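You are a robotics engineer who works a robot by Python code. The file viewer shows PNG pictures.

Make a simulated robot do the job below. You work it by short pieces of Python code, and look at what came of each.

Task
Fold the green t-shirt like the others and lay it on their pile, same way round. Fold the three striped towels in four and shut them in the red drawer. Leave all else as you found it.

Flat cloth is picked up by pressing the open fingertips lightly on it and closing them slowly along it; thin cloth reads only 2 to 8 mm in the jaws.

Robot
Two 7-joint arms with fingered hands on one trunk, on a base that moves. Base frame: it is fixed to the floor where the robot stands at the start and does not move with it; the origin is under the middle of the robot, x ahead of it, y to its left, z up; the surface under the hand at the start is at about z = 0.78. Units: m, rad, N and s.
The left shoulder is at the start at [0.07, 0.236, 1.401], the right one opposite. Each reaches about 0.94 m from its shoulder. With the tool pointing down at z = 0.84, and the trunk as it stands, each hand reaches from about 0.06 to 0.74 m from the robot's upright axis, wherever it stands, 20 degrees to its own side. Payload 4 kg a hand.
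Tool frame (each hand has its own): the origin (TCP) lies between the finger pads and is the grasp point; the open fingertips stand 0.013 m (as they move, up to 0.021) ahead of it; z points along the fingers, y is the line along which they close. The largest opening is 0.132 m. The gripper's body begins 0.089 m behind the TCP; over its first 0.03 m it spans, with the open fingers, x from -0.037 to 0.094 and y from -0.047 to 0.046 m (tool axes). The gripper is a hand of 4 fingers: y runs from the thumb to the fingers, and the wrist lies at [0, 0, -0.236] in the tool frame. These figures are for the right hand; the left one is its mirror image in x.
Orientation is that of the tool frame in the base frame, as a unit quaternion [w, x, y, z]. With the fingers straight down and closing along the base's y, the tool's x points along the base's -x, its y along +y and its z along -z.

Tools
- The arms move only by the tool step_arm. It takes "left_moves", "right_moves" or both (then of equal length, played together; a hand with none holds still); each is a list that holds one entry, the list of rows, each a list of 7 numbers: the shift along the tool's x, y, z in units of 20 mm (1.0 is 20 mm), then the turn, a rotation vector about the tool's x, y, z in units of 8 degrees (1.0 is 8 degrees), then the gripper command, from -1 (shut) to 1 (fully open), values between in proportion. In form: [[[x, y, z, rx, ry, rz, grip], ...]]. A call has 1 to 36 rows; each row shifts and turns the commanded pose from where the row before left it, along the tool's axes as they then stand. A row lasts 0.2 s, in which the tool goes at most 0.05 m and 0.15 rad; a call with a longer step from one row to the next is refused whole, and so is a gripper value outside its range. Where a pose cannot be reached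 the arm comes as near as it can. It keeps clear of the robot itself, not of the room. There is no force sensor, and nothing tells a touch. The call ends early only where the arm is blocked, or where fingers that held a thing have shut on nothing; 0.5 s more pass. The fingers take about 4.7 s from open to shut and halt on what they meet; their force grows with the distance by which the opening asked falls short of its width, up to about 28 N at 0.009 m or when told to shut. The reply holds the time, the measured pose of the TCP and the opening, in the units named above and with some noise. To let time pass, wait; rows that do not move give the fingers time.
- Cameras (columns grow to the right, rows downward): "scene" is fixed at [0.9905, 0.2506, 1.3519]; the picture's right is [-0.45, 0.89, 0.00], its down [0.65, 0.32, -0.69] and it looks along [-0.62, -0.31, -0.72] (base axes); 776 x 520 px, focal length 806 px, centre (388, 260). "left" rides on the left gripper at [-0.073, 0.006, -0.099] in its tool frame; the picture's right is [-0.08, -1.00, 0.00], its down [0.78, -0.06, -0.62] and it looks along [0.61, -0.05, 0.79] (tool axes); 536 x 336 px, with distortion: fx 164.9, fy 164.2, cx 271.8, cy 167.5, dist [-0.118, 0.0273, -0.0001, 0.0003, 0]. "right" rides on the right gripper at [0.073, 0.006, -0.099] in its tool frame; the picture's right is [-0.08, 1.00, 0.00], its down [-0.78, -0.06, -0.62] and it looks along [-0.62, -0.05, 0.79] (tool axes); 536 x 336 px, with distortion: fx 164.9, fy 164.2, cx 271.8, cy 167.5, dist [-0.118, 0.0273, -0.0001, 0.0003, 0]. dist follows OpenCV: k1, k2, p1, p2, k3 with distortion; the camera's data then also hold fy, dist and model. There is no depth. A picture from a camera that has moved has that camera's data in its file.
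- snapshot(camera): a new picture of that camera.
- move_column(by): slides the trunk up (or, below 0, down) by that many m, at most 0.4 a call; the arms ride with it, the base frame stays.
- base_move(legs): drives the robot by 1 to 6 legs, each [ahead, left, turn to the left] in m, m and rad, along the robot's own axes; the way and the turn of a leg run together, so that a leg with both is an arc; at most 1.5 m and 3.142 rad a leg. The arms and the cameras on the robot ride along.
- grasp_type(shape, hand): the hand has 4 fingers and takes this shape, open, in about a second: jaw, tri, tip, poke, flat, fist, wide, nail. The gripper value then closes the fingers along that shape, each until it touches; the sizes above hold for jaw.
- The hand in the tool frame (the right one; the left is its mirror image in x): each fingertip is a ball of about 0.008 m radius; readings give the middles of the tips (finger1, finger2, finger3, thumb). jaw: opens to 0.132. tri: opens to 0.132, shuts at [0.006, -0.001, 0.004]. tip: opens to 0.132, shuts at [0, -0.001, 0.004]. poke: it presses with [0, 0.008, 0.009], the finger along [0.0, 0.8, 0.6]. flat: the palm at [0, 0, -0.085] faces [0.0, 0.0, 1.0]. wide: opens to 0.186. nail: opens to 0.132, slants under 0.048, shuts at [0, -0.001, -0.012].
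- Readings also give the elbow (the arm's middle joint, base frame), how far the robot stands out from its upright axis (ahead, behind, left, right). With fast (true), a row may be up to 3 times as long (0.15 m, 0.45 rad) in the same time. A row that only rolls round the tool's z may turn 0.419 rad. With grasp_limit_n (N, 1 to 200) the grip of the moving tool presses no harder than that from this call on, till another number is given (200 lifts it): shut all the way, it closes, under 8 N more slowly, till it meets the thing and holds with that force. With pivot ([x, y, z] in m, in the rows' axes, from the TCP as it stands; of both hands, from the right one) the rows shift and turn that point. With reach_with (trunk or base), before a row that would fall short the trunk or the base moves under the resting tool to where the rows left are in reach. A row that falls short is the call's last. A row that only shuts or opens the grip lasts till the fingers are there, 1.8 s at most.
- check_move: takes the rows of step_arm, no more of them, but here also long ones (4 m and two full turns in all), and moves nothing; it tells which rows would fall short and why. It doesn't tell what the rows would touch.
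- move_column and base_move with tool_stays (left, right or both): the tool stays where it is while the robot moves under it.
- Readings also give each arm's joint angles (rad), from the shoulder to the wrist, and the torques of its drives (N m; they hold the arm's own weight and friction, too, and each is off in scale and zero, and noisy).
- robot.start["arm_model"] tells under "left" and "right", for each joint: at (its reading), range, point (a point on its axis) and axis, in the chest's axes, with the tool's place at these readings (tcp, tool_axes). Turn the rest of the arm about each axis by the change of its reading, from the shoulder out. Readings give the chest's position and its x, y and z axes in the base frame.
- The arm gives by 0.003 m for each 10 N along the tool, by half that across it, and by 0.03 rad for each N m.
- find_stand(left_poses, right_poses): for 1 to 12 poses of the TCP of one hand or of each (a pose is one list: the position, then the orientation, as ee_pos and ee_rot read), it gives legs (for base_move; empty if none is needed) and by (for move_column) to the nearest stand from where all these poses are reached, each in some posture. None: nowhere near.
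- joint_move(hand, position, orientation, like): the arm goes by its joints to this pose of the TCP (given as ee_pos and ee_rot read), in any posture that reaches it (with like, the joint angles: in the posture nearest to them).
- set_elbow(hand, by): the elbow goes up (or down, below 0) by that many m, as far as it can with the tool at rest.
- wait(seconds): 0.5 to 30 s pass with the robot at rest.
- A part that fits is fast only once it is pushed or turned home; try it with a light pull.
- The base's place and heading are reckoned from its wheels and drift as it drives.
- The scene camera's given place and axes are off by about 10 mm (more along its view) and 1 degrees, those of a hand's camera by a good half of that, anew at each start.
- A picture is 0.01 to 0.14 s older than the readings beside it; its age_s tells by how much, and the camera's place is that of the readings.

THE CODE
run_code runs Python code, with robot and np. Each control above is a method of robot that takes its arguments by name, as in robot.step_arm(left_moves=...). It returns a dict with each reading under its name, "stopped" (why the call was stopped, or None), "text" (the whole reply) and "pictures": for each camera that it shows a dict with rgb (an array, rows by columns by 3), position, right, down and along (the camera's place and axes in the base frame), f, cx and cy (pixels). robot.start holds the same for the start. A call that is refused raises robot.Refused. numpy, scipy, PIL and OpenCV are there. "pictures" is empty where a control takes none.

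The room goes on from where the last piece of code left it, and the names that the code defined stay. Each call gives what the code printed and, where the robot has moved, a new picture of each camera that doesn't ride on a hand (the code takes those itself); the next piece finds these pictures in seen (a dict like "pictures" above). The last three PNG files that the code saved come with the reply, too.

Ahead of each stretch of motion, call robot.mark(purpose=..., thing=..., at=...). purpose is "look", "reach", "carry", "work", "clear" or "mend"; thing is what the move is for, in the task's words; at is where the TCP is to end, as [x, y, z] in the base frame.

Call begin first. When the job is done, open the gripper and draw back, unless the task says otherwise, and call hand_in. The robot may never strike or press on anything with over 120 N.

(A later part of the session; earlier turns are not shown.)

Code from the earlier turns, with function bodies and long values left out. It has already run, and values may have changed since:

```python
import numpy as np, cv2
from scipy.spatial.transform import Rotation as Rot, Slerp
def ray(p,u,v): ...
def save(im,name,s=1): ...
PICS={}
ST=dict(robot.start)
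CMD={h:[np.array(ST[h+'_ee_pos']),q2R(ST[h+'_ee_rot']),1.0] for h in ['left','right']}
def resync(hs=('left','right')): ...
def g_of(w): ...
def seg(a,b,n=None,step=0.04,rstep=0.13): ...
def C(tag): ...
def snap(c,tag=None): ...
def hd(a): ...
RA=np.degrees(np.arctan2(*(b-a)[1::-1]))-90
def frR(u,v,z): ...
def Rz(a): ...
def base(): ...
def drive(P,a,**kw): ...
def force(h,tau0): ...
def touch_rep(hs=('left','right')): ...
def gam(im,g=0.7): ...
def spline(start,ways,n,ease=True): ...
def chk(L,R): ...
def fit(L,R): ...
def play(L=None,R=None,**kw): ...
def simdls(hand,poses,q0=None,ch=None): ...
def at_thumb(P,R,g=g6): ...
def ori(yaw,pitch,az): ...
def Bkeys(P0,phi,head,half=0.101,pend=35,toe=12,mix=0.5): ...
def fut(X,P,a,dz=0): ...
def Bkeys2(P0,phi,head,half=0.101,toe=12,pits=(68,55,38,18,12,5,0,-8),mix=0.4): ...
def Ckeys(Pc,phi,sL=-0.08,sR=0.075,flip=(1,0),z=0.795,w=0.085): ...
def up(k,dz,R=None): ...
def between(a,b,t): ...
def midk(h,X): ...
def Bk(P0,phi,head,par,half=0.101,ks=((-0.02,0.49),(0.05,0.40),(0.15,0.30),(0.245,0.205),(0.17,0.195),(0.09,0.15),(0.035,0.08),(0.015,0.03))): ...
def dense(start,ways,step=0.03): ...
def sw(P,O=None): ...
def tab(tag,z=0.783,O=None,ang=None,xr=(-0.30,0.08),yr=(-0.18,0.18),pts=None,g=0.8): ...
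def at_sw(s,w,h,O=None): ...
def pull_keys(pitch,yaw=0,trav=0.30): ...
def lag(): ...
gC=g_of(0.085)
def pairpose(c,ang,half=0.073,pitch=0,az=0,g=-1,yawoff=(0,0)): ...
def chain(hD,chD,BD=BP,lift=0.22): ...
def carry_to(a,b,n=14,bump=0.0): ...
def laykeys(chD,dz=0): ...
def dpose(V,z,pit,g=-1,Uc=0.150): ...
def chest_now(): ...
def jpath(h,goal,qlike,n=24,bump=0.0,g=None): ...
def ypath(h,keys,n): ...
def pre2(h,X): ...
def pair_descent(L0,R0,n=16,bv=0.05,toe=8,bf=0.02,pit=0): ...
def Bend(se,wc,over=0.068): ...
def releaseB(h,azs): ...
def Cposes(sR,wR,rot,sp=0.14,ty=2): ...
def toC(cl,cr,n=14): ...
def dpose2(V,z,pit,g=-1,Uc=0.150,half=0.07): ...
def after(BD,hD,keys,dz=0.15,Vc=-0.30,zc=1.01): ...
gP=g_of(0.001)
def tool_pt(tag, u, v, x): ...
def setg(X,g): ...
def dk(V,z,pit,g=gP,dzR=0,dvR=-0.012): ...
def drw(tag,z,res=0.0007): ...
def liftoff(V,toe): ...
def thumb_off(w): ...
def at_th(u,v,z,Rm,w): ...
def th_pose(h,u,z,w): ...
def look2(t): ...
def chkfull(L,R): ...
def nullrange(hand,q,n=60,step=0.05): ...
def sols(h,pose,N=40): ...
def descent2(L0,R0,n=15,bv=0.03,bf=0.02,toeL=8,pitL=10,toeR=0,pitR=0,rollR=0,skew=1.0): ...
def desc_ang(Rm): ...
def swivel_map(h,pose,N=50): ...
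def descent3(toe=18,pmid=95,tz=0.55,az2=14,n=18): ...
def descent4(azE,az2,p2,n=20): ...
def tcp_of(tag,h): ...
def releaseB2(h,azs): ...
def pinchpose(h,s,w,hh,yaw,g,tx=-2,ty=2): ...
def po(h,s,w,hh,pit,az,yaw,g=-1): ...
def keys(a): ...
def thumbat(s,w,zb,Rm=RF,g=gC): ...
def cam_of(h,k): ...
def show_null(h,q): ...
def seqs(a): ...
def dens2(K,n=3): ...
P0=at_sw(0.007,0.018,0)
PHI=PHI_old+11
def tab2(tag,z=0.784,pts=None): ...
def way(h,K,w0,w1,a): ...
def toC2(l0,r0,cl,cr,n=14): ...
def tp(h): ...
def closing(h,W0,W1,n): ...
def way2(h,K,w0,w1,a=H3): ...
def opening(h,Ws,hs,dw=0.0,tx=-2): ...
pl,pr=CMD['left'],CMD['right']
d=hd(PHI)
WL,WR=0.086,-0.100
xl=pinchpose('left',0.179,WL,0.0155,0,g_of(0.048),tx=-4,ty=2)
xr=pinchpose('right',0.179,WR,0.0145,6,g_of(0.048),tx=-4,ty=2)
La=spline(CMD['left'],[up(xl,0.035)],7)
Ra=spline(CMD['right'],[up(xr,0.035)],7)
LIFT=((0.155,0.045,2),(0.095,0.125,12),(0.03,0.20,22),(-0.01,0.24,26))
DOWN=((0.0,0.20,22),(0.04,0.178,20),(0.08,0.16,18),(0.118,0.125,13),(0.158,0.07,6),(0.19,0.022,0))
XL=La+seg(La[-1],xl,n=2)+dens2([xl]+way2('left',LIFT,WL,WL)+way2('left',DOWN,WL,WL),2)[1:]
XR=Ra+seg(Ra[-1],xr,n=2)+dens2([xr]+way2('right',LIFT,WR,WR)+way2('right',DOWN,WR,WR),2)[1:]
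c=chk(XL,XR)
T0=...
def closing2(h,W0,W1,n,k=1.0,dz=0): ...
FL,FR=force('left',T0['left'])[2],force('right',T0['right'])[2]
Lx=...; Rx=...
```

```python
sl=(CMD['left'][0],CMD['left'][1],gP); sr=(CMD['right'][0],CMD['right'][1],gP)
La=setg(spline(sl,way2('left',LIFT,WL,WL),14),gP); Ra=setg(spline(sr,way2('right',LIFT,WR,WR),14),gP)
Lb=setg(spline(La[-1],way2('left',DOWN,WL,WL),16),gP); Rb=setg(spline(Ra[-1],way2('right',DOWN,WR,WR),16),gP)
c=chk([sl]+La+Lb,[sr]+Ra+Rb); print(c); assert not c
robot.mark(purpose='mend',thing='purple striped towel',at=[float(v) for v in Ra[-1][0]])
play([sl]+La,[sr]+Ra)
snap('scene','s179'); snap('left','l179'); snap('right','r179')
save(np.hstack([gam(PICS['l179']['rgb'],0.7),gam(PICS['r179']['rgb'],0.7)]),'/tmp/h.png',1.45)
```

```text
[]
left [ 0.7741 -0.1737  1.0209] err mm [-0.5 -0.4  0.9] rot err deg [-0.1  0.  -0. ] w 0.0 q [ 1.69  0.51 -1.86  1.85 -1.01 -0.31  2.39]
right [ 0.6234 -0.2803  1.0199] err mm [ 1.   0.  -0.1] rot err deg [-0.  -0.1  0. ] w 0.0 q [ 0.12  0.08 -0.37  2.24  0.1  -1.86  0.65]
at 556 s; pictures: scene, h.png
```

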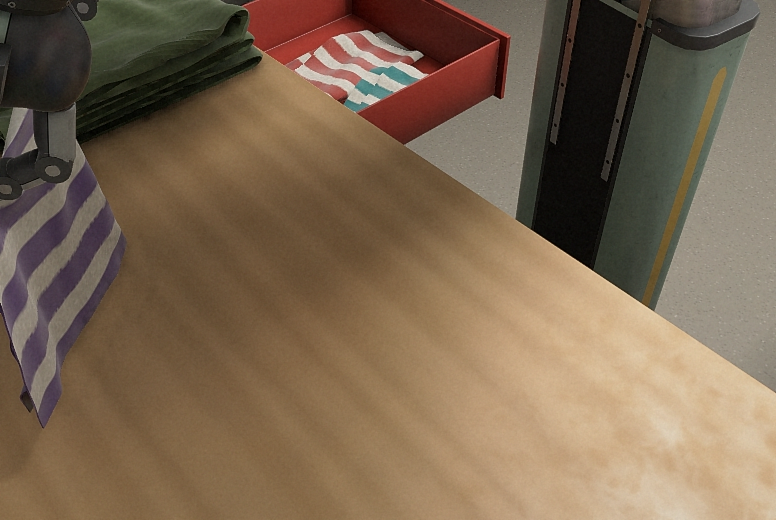

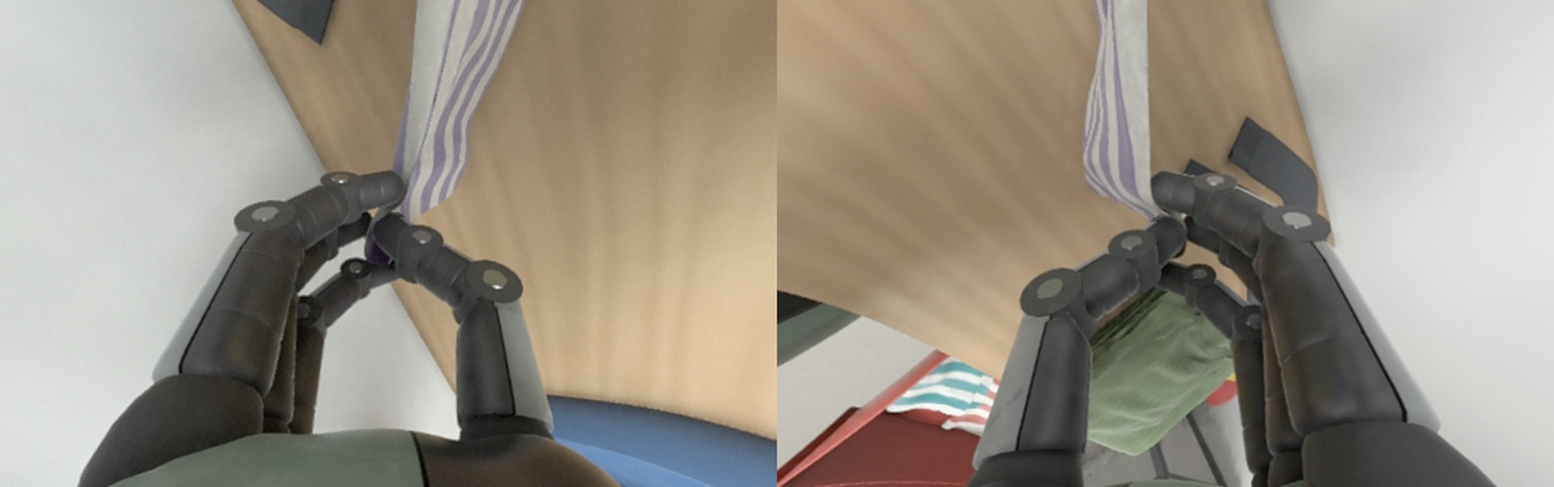

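```python
snap('scene','s180'); p=C('s180')
def onw(p,u,v,w):
    d=ray(p,u,v); o=np.array(p['position']); e=hd(PHI+90); return sw(o+d*(w-(o-P0)@e)/(d@e))
print('bottom L',onw(p,44,428,0.12),onw(p,44,428,0.13),'top L',onw(p,27,411,0.105),onw(p,27,411,0.12),'bottom R',onw(p,126,243,-0.125),onw(p,126,243,-0.135))
save(gam(PICS['s180']['rgb'][80:480,0:260],0.7),'/tmp/b.png',2.6)
```

```text
bottom L [-0.018  0.12   0.022] [-0.012  0.13   0.037] top L [-0.032  0.105  0.027] [-0.023  0.12   0.047] bottom R [ 0.017 -0.125 -0.014] [ 0.014 -0.135 -0.023]
at 557 s; pictures: b.png
```

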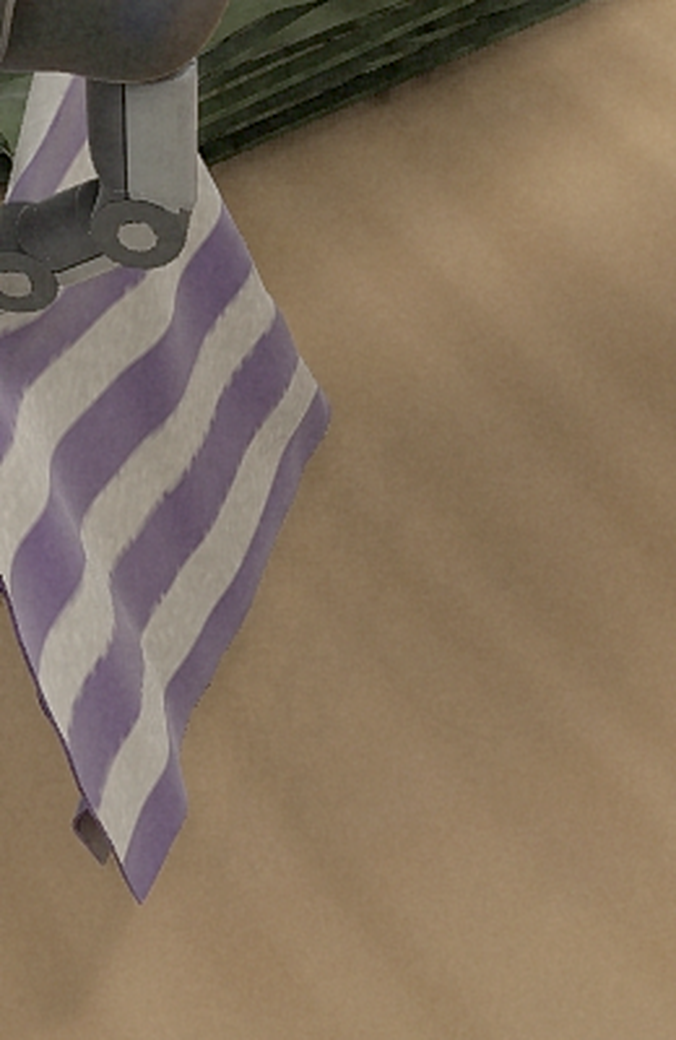

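```python
DOWN=((-0.005,0.213,24),(0.033,0.196,21),(0.075,0.18,18),(0.112,0.15,14),(0.153,0.092,8),(0.183,0.045,3),(0.197,0.021,0))
Lb=setg(spline(CMD['left'],way2('left',DOWN,WL,WL),18),gP); Rb=setg(spline(CMD['right'],way2('right',DOWN,WR,WR),18),gP)
c=chk(Lb,Rb); print(c); assert not c
robot.mark(purpose='mend',thing='purple striped towel',at=[float(v) for v in Rb[-1][0]])
play(Lb,Rb)
snap('scene','s181'); snap('left','l181'); snap('right','r181')
save(np.hstack([tab2('s181',0.786),tab2('l181',0.786),tab2('r181',0.786)]),'/tmp/a.png')
save(gam(PICS['s181']['rgb'][150:500,20:420],0.7),'/tmp/b.png',2.6)
```

```text
[]
left [ 0.6566 -0.0043  0.8022] err mm [ 1.1 -0.3  1.2] rot err deg [-0.1  0.1  0.3] w 0.0 q [ 1.35  0.55 -2.08  1.83 -0.97 -0.31  2.34]
right [ 0.5057 -0.111   0.8022] err mm [2.4 0.  1.2] rot err deg [-0.1 -0.1 -0.3] w 0.0 q [-0.14  0.13 -0.71  1.95  0.1  -1.73  0.99]
at 561 s; pictures: scene, a.png, b.png
```

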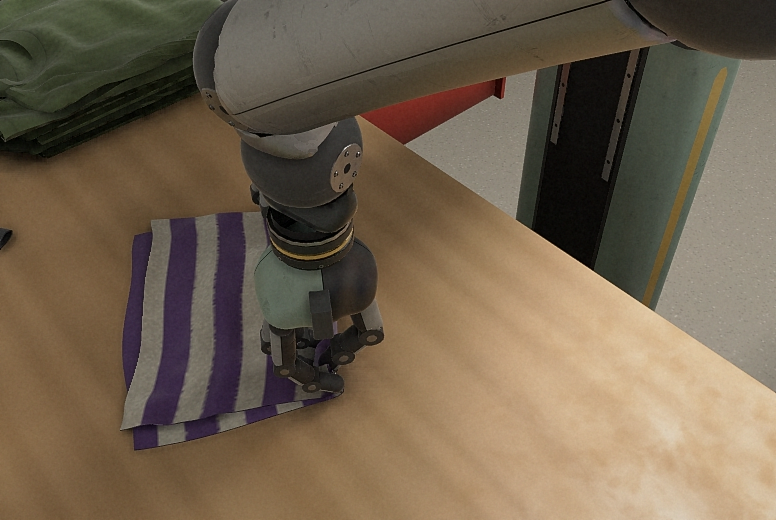

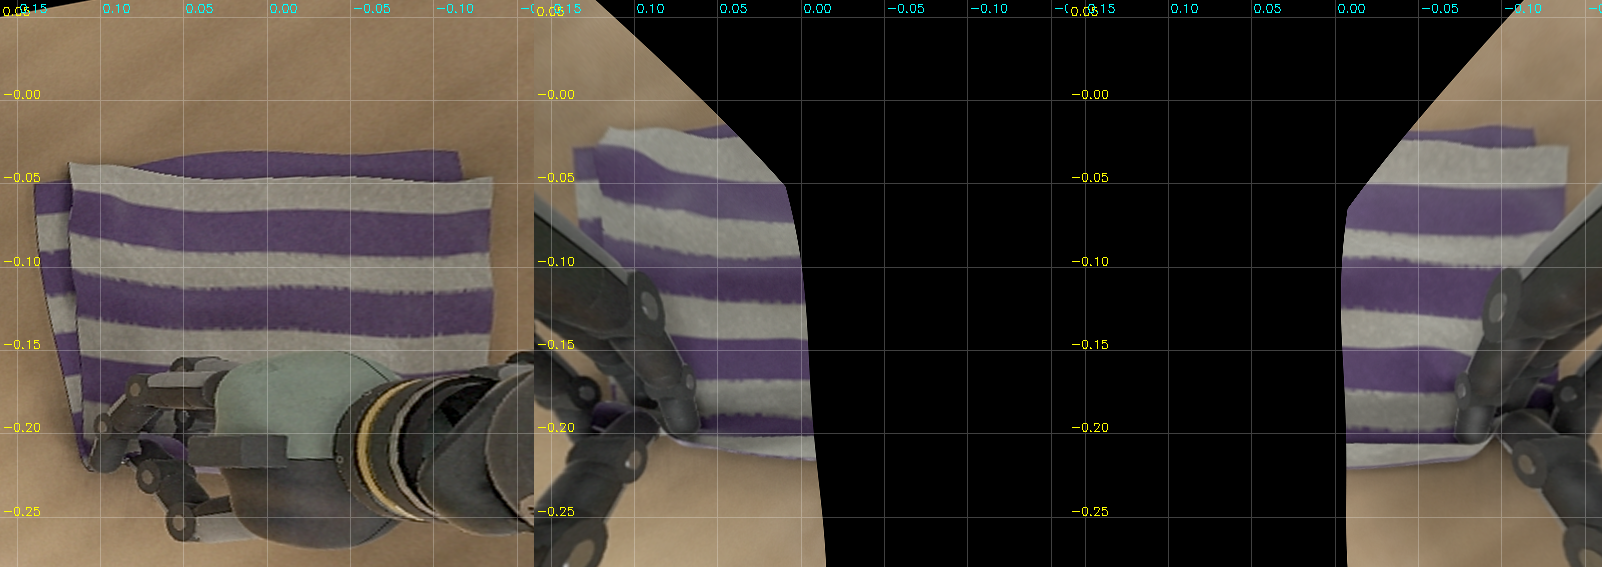

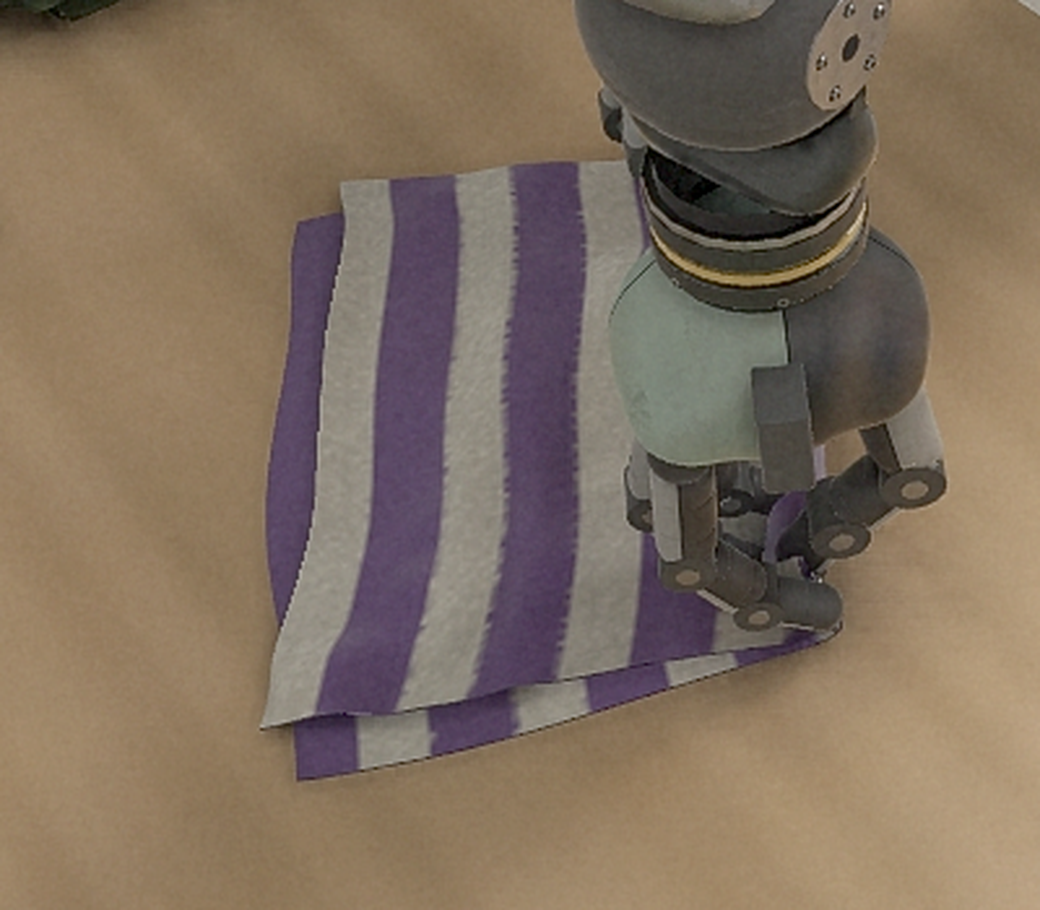

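```python
def letgo(h):
    p,Rm,_=CMD[h]; y=Rm[:,1].copy(); y[2]=0; y/=np.linalg.norm(y); z=np.array([0,0,1.])
    X=[(p-y*W/2*0.5+0.002*z,Rm,g_of(W)) for W in (0.012,0.02,0.028,0.036,0.044,0.052,0.058)]
    return X+spline(X[-1],[(X[-1][0]+0.075*z+0.01*y,Rm,gC)],6)
Lx,Rx=letgo('left'),letgo('right'); c=chk(Lx,Rx); print(c); assert not c
robot.mark(purpose='clear',thing='purple striped towel',at=[float(v) for v in Rx[-1][0]])
play(Lx,Rx)
snap('scene','s182'); snap('left','l182'); snap('right','r182')
kw=dict(xr=(-0.29,0.03),yr=(-0.16,0.16))
save(np.hstack([tab2('s182',0.785),tab2('l182',0.785),tab2('r182',0.785)]),'/tmp/a.png')
save(gam(PICS['s182']['rgb'][150:500,20:420],0.7),'/tmp/b.png',2.6)
```

```text
[]
left [6.544e-01 3.000e-04 8.790e-01] err mm [1.5 0.6 1. ] rot err deg [-0.   0.2  0.1] w 0.0523 q [ 1.49  0.61 -2.02  2.02 -1.11 -0.25  2.47]
right [ 0.5012 -0.1079  0.8781] err mm [ 0.8 -0.3  0.1] rot err deg [-0.1 -0.  -0.3] w 0.0556 q [-0.1   0.12 -0.75  2.13  0.1  -1.95  1.02]
at 565 s; pictures: scene, a.png, b.png
```

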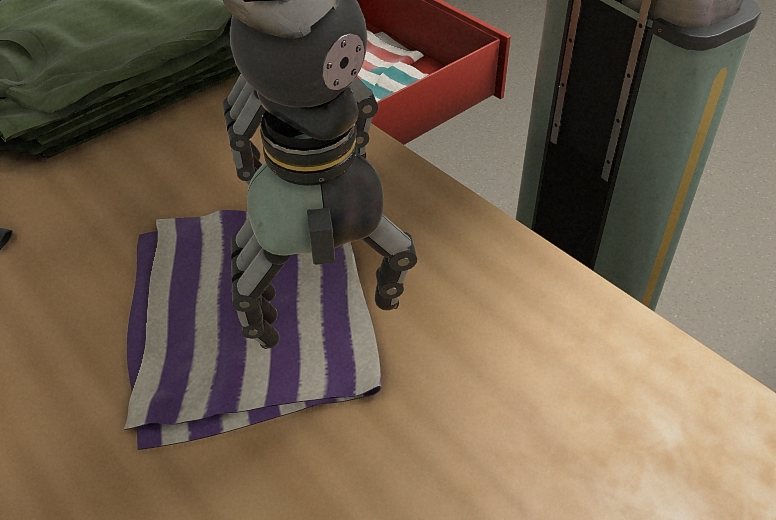

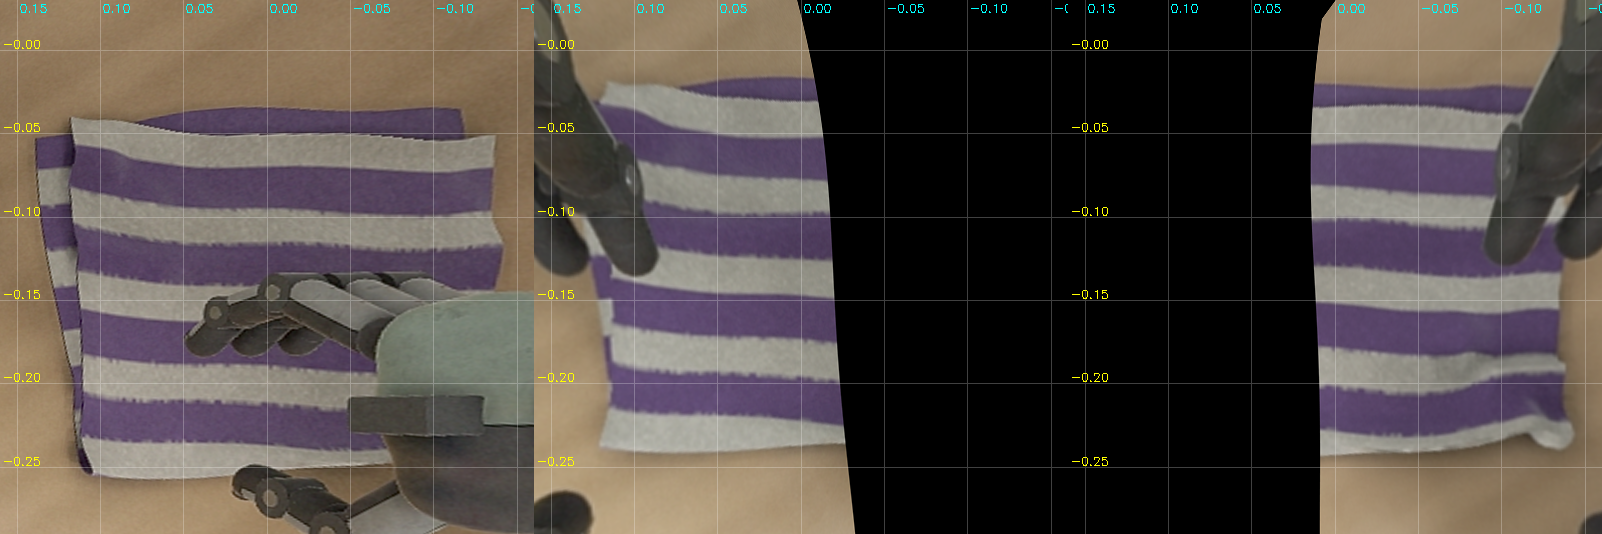

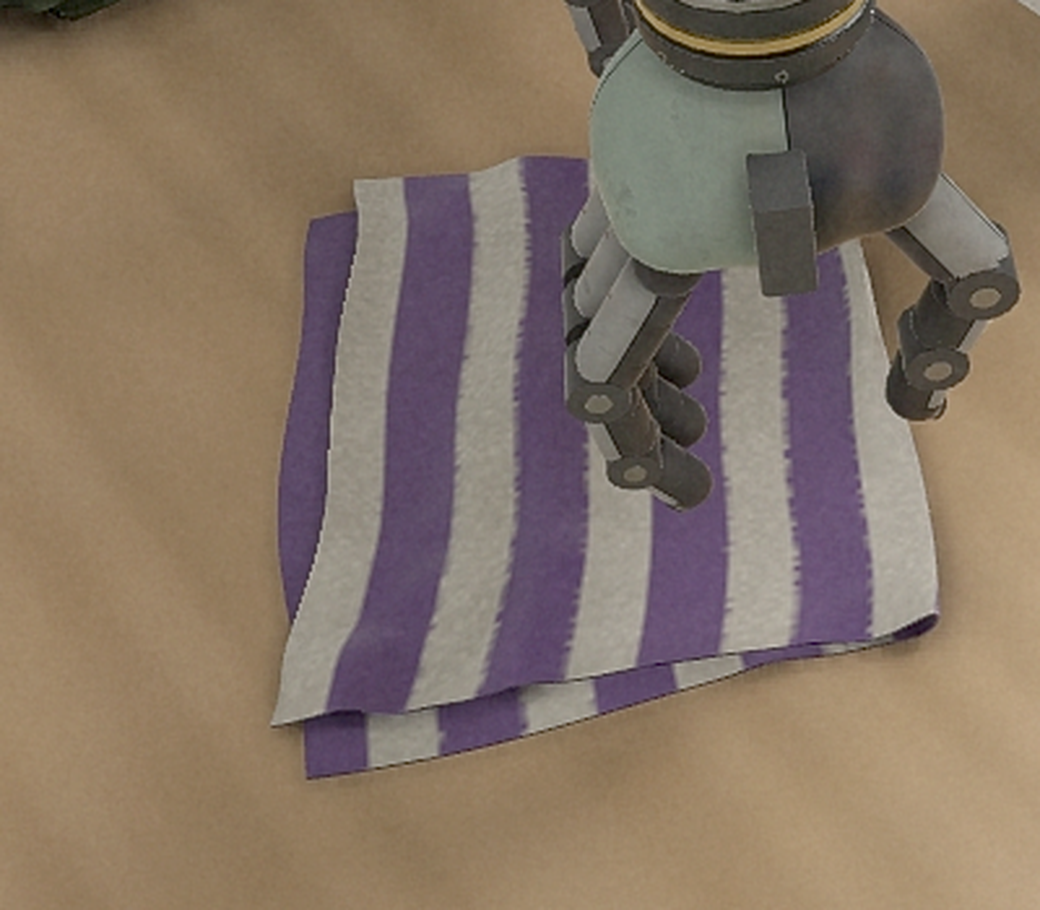

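```python
cl,cr=Cposes(0.060,-0.002,3); sp=0.14
def toC3(cl,cr,n=14,f=0.5):
    hl,hr=up(cl,0.045),up(cr,0.045)
    ml,mr=between(CMD['left'],hl,f),between(CMD['right'],hr,f)
    ml=(at_sw(0.215,0.075,0.09),ml[1],gC); mr=(at_sw(0.095,-0.075,0.085),mr[1],gC)
    return spline(CMD['left'],[ml,hl],n),spline(CMD['right'],[mr,hr],n)
La,Ra=toC3(cl,cr,16)
XL=La+seg(La[-1],cl,n=3)+seg(cl,up(cl,0.13),n=5); XR=Ra+seg(Ra[-1],cr,n=3)+seg(cr,up(cr,0.13),n=5)
Lf,Rf=fit(XL,XR); print(len(Lf),chk(Lf,Rf))
print(np.round(simdls('left',XL)[[7,15,18,-1]],2)); print(np.round(simdls('right',XR)[[7,15,18,-1]],2))
print([round(float(np.linalg.norm(cam_of('left',a)-cam_of('right',b))),3) for a,b in zip(La,Ra)])
print([round(float(np.linalg.norm(a[0]-b[0])),3) for a,b in zip(La,Ra)])
```

```text
25 [('right', "row 19, 20, 24, 25 (row 19: the arm would meet the robot's body; short by 0.015 m and 0.0 ")]
[[ 1.52  0.55 -2.14  2.06 -1.02 -0.31  1.63]
 [ 1.47  0.29 -2.17  1.97 -0.97 -0.34  1.19]
 [ 1.38  0.27 -2.21  1.86 -0.89 -0.37  1.11]
 [ 1.64  0.33 -2.06  2.14 -1.09 -0.22  1.33]]
[[ 0.   -0.08 -0.41  1.89 -0.08 -1.91  0.13]
 [ 0.21 -0.21 -0.33  1.51 -0.35 -1.8  -0.45]
 [ 0.22 -0.17 -0.36  1.4  -0.35 -1.67 -0.43]
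 [ 0.24 -0.29 -0.29  1.67 -0.34 -2.01 -0.49]]
[0.048, 0.052, 0.063, 0.078, 0.095, 0.114, 0.128, 0.137, 0.141, 0.143, 0.145, 0.146, 0.147, 0.147, 0.147, 0.147]
[0.187, 0.188, 0.189, 0.191, 0.192, 0.193, 0.193, 0.188, 0.179, 0.17, 0.161, 0.153, 0.147, 0.143, 0.141, 0.14]
at 565 s; pictures: scene
```

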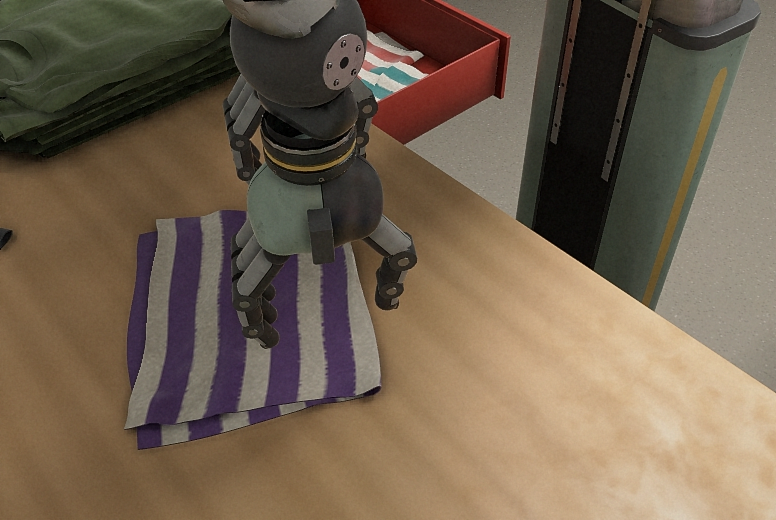

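```python
for U,V,da,dz in [(0.135,0.155,-8,0),(0.135,0.155,-4,0),(0.135,0.155,0,0),(0.135,0.155,4,0),(0.135,0.155,-4,0.1),(0.135,0.155,0,0.1)]:
    a=RA+da; P=frR(U,V,0)
    XL2=[tuple(CMD['left'])]+XL; XR2=[tuple(CMD['right'])]+XR
    c=chk(fut(XL2,P,a,-dz),fut(XR2,P,a,-dz)); chh=(frR(U,V,1.349+dz),Rz(a))
    QL=simdls('left',XL2,ch=chh); QR=simdls('right',XR2,ch=chh)
    print(U,V,da,dz,'L',np.round(QL[19],2),'R',np.round(QR[19],2),np.round(QR[-1][[1,5]],2),[(x,y[:70]) for x,y in c])
```

```text
0.135 0.155 -8 0 L [ 1.43  0.23 -2.23  1.69 -0.85 -0.21  1.02] R [ 0.42 -0.2  -0.29  1.13 -0.4  -1.6  -0.43] [-0.32 -1.96] [('right', 'row 14, 16, 17, 18, 19, 20, 21, 22 (row 14: the arm would meet the rob')]
0.135 0.155 -4 0 L [ 1.44  0.14 -2.24  1.63 -0.84 -0.17  0.99] R [ 0.37 -0.17 -0.23  1.22 -0.36 -1.63 -0.46] [-0.28 -1.98] [('right', "row 18, 19, 20, 21 (row 18: the arm would meet the robot's body; short")]
0.135 0.155 0 0 L [ 1.45  0.05 -2.25  1.57 -0.84 -0.13  0.97] R [ 0.32 -0.14 -0.17  1.31 -0.32 -1.65 -0.5 ] [-0.24 -2.  ] []
0.135 0.155 4 0 L [ 1.45 -0.03 -2.26  1.51 -0.83 -0.09  0.95] R [ 0.27 -0.11 -0.11  1.38 -0.28 -1.67 -0.55] [-0.2  -2.01] []
0.135 0.155 -4 0.1 L [ 1.27  0.01 -2.41  1.34 -0.65 -0.12  0.92] R [ 0.48 -0.1  -0.36  0.8  -0.44 -1.26 -0.3 ] [-0.2  -1.72] [('right', "row 25 (row 25: the arm would meet the robot's body; short by 0.009 m ")]
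0.135 0.155 0 0.1 L [ 1.27 -0.07 -2.43  1.27 -0.65 -0.08  0.9 ] R [ 0.41 -0.06 -0.29  0.92 -0.44 -1.31 -0.32] [-0.18 -1.74] []
at 565 s; pictures: scene
```

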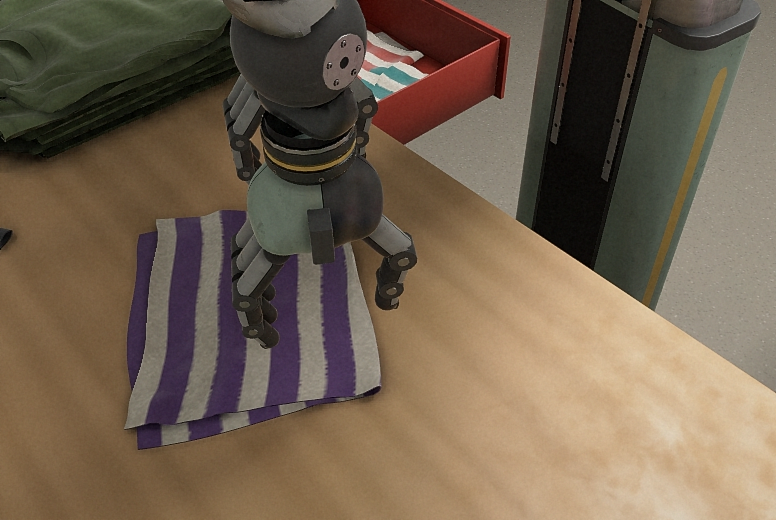

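```python
robot.mark(purpose='reach',thing='purple striped towel',at=[float(v) for v in cr[0]])
H4=RA+2
drive(frR(0.135,0.155,0),H4,tool_stays='both'); resync()
ch=(np.array(ST['chest position']),Rz(base()[1]))
La,Ra=toC3(cl,cr,16)
XL=La+seg(La[-1],cl,n=3)+seg(cl,up(cl,0.09),n=4); XR=Ra+seg(Ra[-1],cr,n=3)+seg(cr,up(cr,0.09),n=4)
c=chk(*fit(XL,XR)); print(c); assert not c
play(La,Ra); T0={h:np.array(ST[h+'_joint torques']) for h in('left','right')}
snap('scene','s183'); snap('left','l183'); snap('right','r183'); pts=tp('left')+tp('right'); print(np.round(pts,3))
save(np.hstack([tab2('s183',0.785,pts),tab2('l183',0.785,pts),tab2('r183',0.785,pts)]),'/tmp/a.png')
```

```text
base [0.133 0.157 0.   ] -18.91 wanted [0.135 0.155 0.   ] -18.87
left [6.547e-01 8.000e-04 8.784e-01] err mm [1.8 1.1 0.4] rot err deg [0.1 0.3 0. ] w 0.0845 q [ 1.49  0.31 -1.98  1.64 -1.12 -0.08  2.26]
right [ 0.502  -0.1081  0.8779] err mm [ 1.6 -0.5 -0.1] rot err deg [ 0.  -0.1 -0. ] w 0.0832 q [-0.1   0.11 -0.5   2.12  0.17 -1.95  0.87]
[]
left [ 0.5757 -0.0568  0.8397] err mm [-0.2 -0.3  0.2] rot err deg [-0.  -0.1 -0. ] w 0.0845 q [ 1.53  0.05 -2.19  1.67 -0.91 -0.11  1.02]
right [ 0.6621 -0.1665  0.8394] err mm [-0.2  0.2 -0.1] rot err deg [-0.1 -0.1 -0. ] w 0.0832 q [ 0.28 -0.15 -0.12  1.48 -0.3  -1.79 -0.54]
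[[-0.219 -0.062]
 [-0.197 -0.061]
 [-0.173 -0.058]
 [-0.202  0.041]
 [-0.086  0.046]
 [-0.064  0.048]
 [-0.04   0.049]
 [-0.058 -0.054]]
at 571 s; pictures: scene, a.png
```

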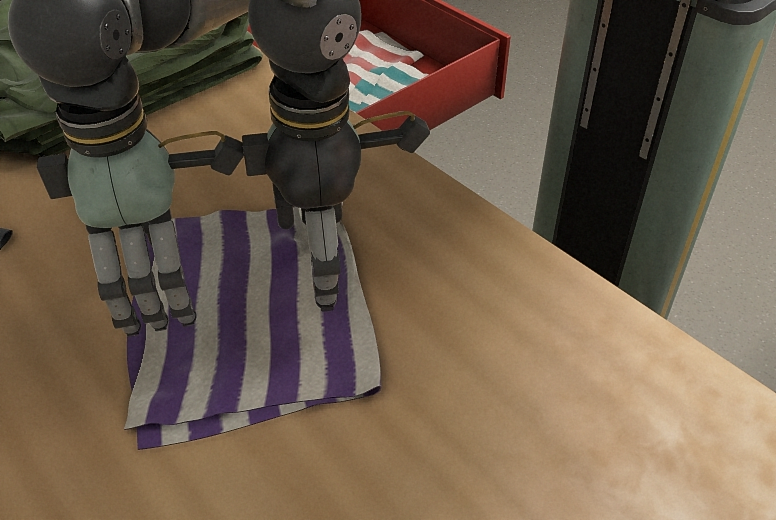

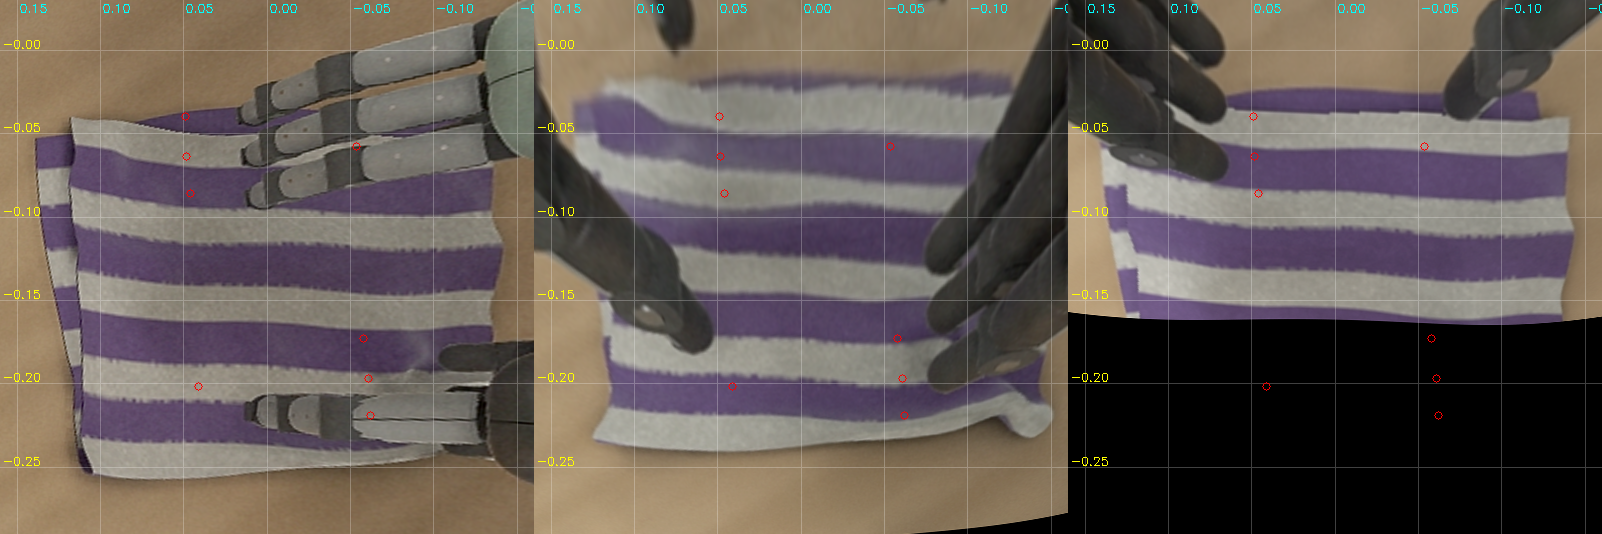

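```python
cl,cr=Cposes(0.062,-0.002,3); cl=up(cl,-0.0005)
Lx=spline(CMD['left'],[cl],5); Rx=spline(CMD['right'],[cr],5)
c=chk(Lx,Rx); print(c); assert not c
play(Lx,Rx); touch_rep()
```

```text
[]
left [ 0.5739 -0.0563  0.7974] err mm [-0.8 -1.4  3.4] rot err deg [ 0.3 -0.5 -0. ] w 0.0848 q [ 1.42  0.04 -2.19  1.56 -0.9  -0.17  0.95]
right [ 0.6609 -0.1654  0.7979] err mm [-0.3 -0.4  3.4] rot err deg [-0.2  0.1  0.1] w 0.0832 q [ 0.27 -0.12 -0.15  1.38 -0.3  -1.68 -0.52]
left z 0.7974 dz 3.4 F [1.7 0.8 8.7] w 0.0848 tips [[51.0, 5.6], [51.3, 5.9], [49.8, 5.3], [-52.4, 3.7]] tipz [0.7842 0.7848 0.7862 0.7844]
right z 0.7979 dz 3.4 F [-0.1  1.2  7.3] w 0.0832 tips [[49.1, 5.6], [49.8, 4.9], [50.1, 4.5], [-52.2, 4.1]] tipz [0.7866 0.7866 0.7862 0.7842]
at 572 s; pictures: scene
```

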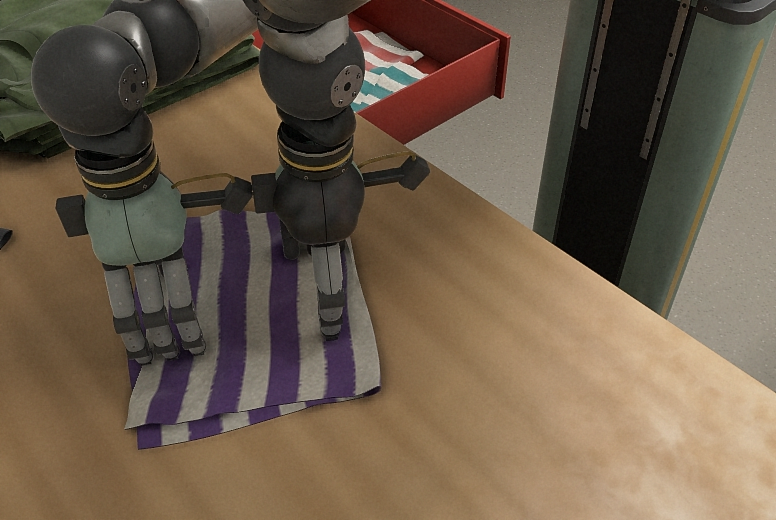

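```python
cr=(cr[0],cr[1]@Rot.from_rotvec([np.radians(1.2),0,0]).as_matrix(),gC); cl=up(cl,-0.0007)
robot.mark(purpose='work',thing='purple striped towel',at=[float(v) for v in cr[0]])
WLs=[0.085]+list(np.linspace(0.081,0.049,9)); WRs=[0.085,0.085,0.085]+list(np.linspace(0.081,0.054,7))
play([(cl[0],cl[1],g_of(W)) for W in WLs],[(cr[0],cr[1],g_of(W)) for W in WRs]); touch_rep()
snap('scene','s184'); snap('left','l184'); snap('right','r184')
save(np.hstack([gam(PICS['l184']['rgb'],0.7),gam(PICS['r184']['rgb'],0.7)]),'/tmp/h.png',1.45)
save(gam(PICS['s184']['rgb'][150:500,20:420],0.7),'/tmp/b.png',2.4)
```

```text
left [ 0.574  -0.0566  0.7963] err mm [-0.7 -1.7  3. ] rot err deg [ 0. -0. -0.] w 0.0335 q [ 1.42  0.04 -2.19  1.56 -0.89 -0.16  0.94]
right [ 0.6618 -0.1658  0.7974] err mm [ 0.6 -0.8  2.9] rot err deg [-0.1 -0.4 -0.1] w 0.0581 q [ 0.28 -0.12 -0.16  1.37 -0.29 -1.68 -0.51]
left z 0.7963 dz 3.0 F [ 1.3 -0.5  7. ] w 0.0335 tips [[25.5, 4.6], [25.3, 4.4], [25.2, 5.3], [-20.0, 1.9]] tipz [0.7838 0.7848 0.7847 0.7857]
right z 0.7974 dz 2.9 F [1.1 0.1 6.1] w 0.0581 tips [[34.8, 5.3], [37.3, 4.8], [36.1, 4.5], [-40.3, 3.3]] tipz [0.7854 0.7853 0.7849 0.7853]
at 580 s; pictures: scene, h.png, b.png
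```

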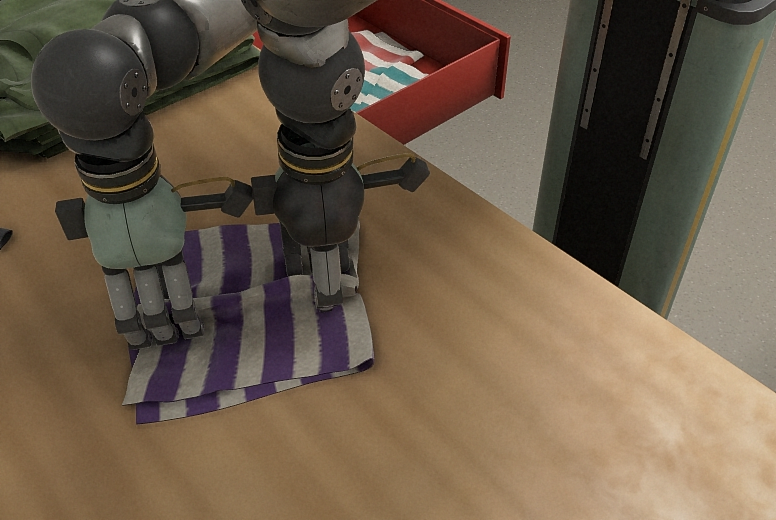

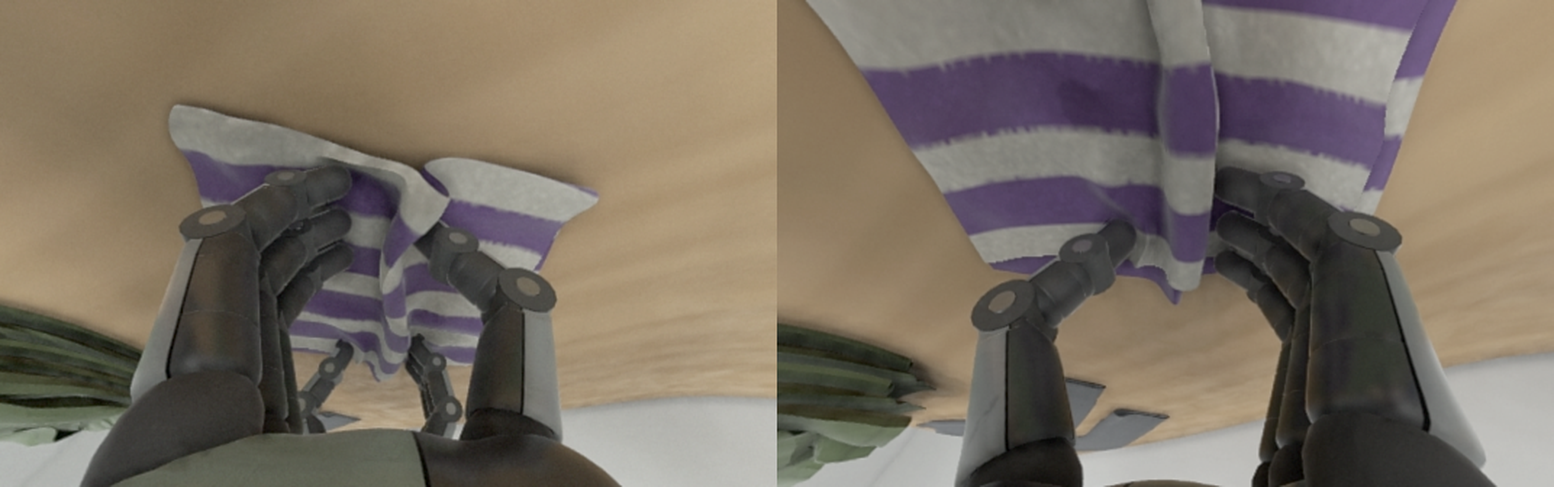

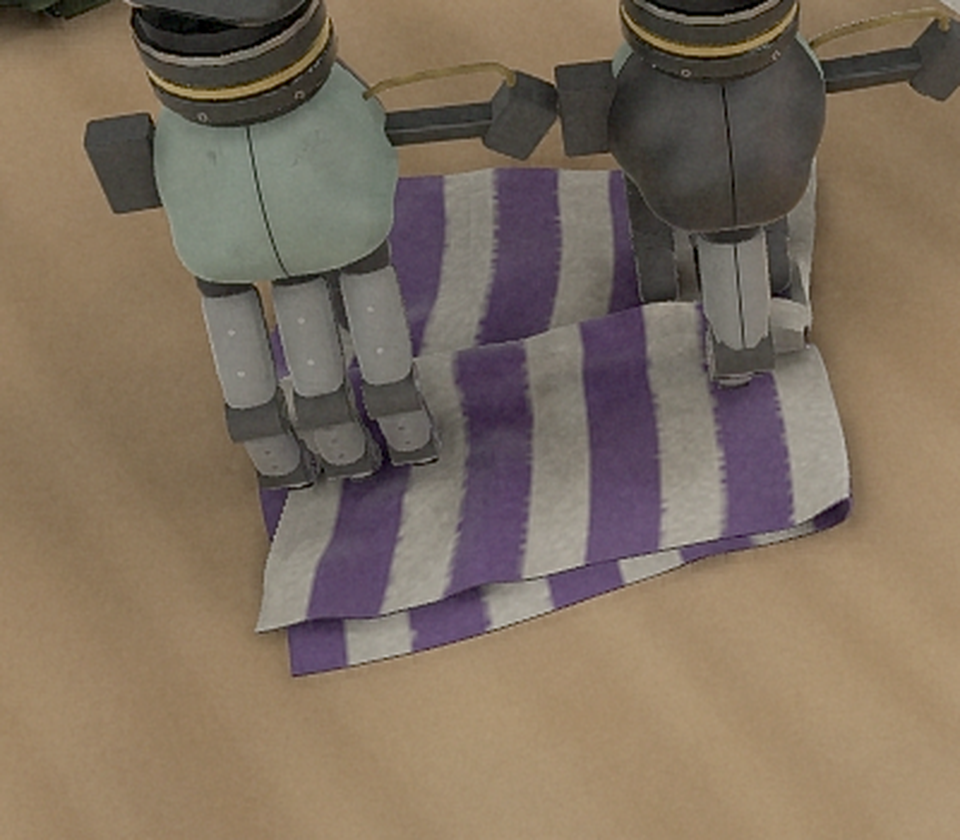

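```python
WRs=[0.049,0.044,0.039,0.034,0.029,0.024,0.019,0.014]; WLs=[0.04,0.034,0.03,0.027,0.024,0.021,0.018,0.014]
play([(cl[0]+[0,0,1e-4*(i%2)],cl[1],g_of(W)) for i,W in enumerate(WLs)],[(cr[0]+[0,0,1e-4*(i%2)],cr[1],g_of(W)) for i,W in enumerate(WRs)]); touch_rep()
snap('scene','s185'); snap('left','l185'); snap('right','r185')
save(np.hstack([gam(PICS['l185']['rgb'],0.7),gam(PICS['r185']['rgb'],0.7)]),'/tmp/h.png',1.45)
save(gam(PICS['s185']['rgb'][150:500,20:420],0.7),'/tmp/b.png',2.4)
```

```text
left [ 0.5742 -0.056   0.7955] err mm [-0.5 -1.1  2.1] rot err deg [-0.1  0.  -0. ] w 0.0131 q [ 1.41  0.04 -2.19  1.56 -0.89 -0.16  0.94]
right [ 0.6619 -0.1649  0.7966] err mm [0.7 0.1 2. ] rot err deg [-0.  -0.3  0. ] w 0.0133 q [ 0.28 -0.12 -0.17  1.37 -0.29 -1.68 -0.52]
left z 0.7955 dz 2.1 F [1.4 0.3 4.5] w 0.0131 tips [[9.9, 2.9], [12.8, 4.7], [10.2, 4.3], [-9.6, 0.2]] tipz [0.7842 0.7833 0.7844 0.7869]
right z 0.7966 dz 2.0 F [1.8 1.8 4.8] w 0.0133 tips [[11.0, 3.7], [12.6, 3.8], [11.6, 3.4], [-9.3, 1.0]] tipz [0.7858 0.785  0.7847 0.7874]
at 585 s; pictures: scene, h.png, b.png
```

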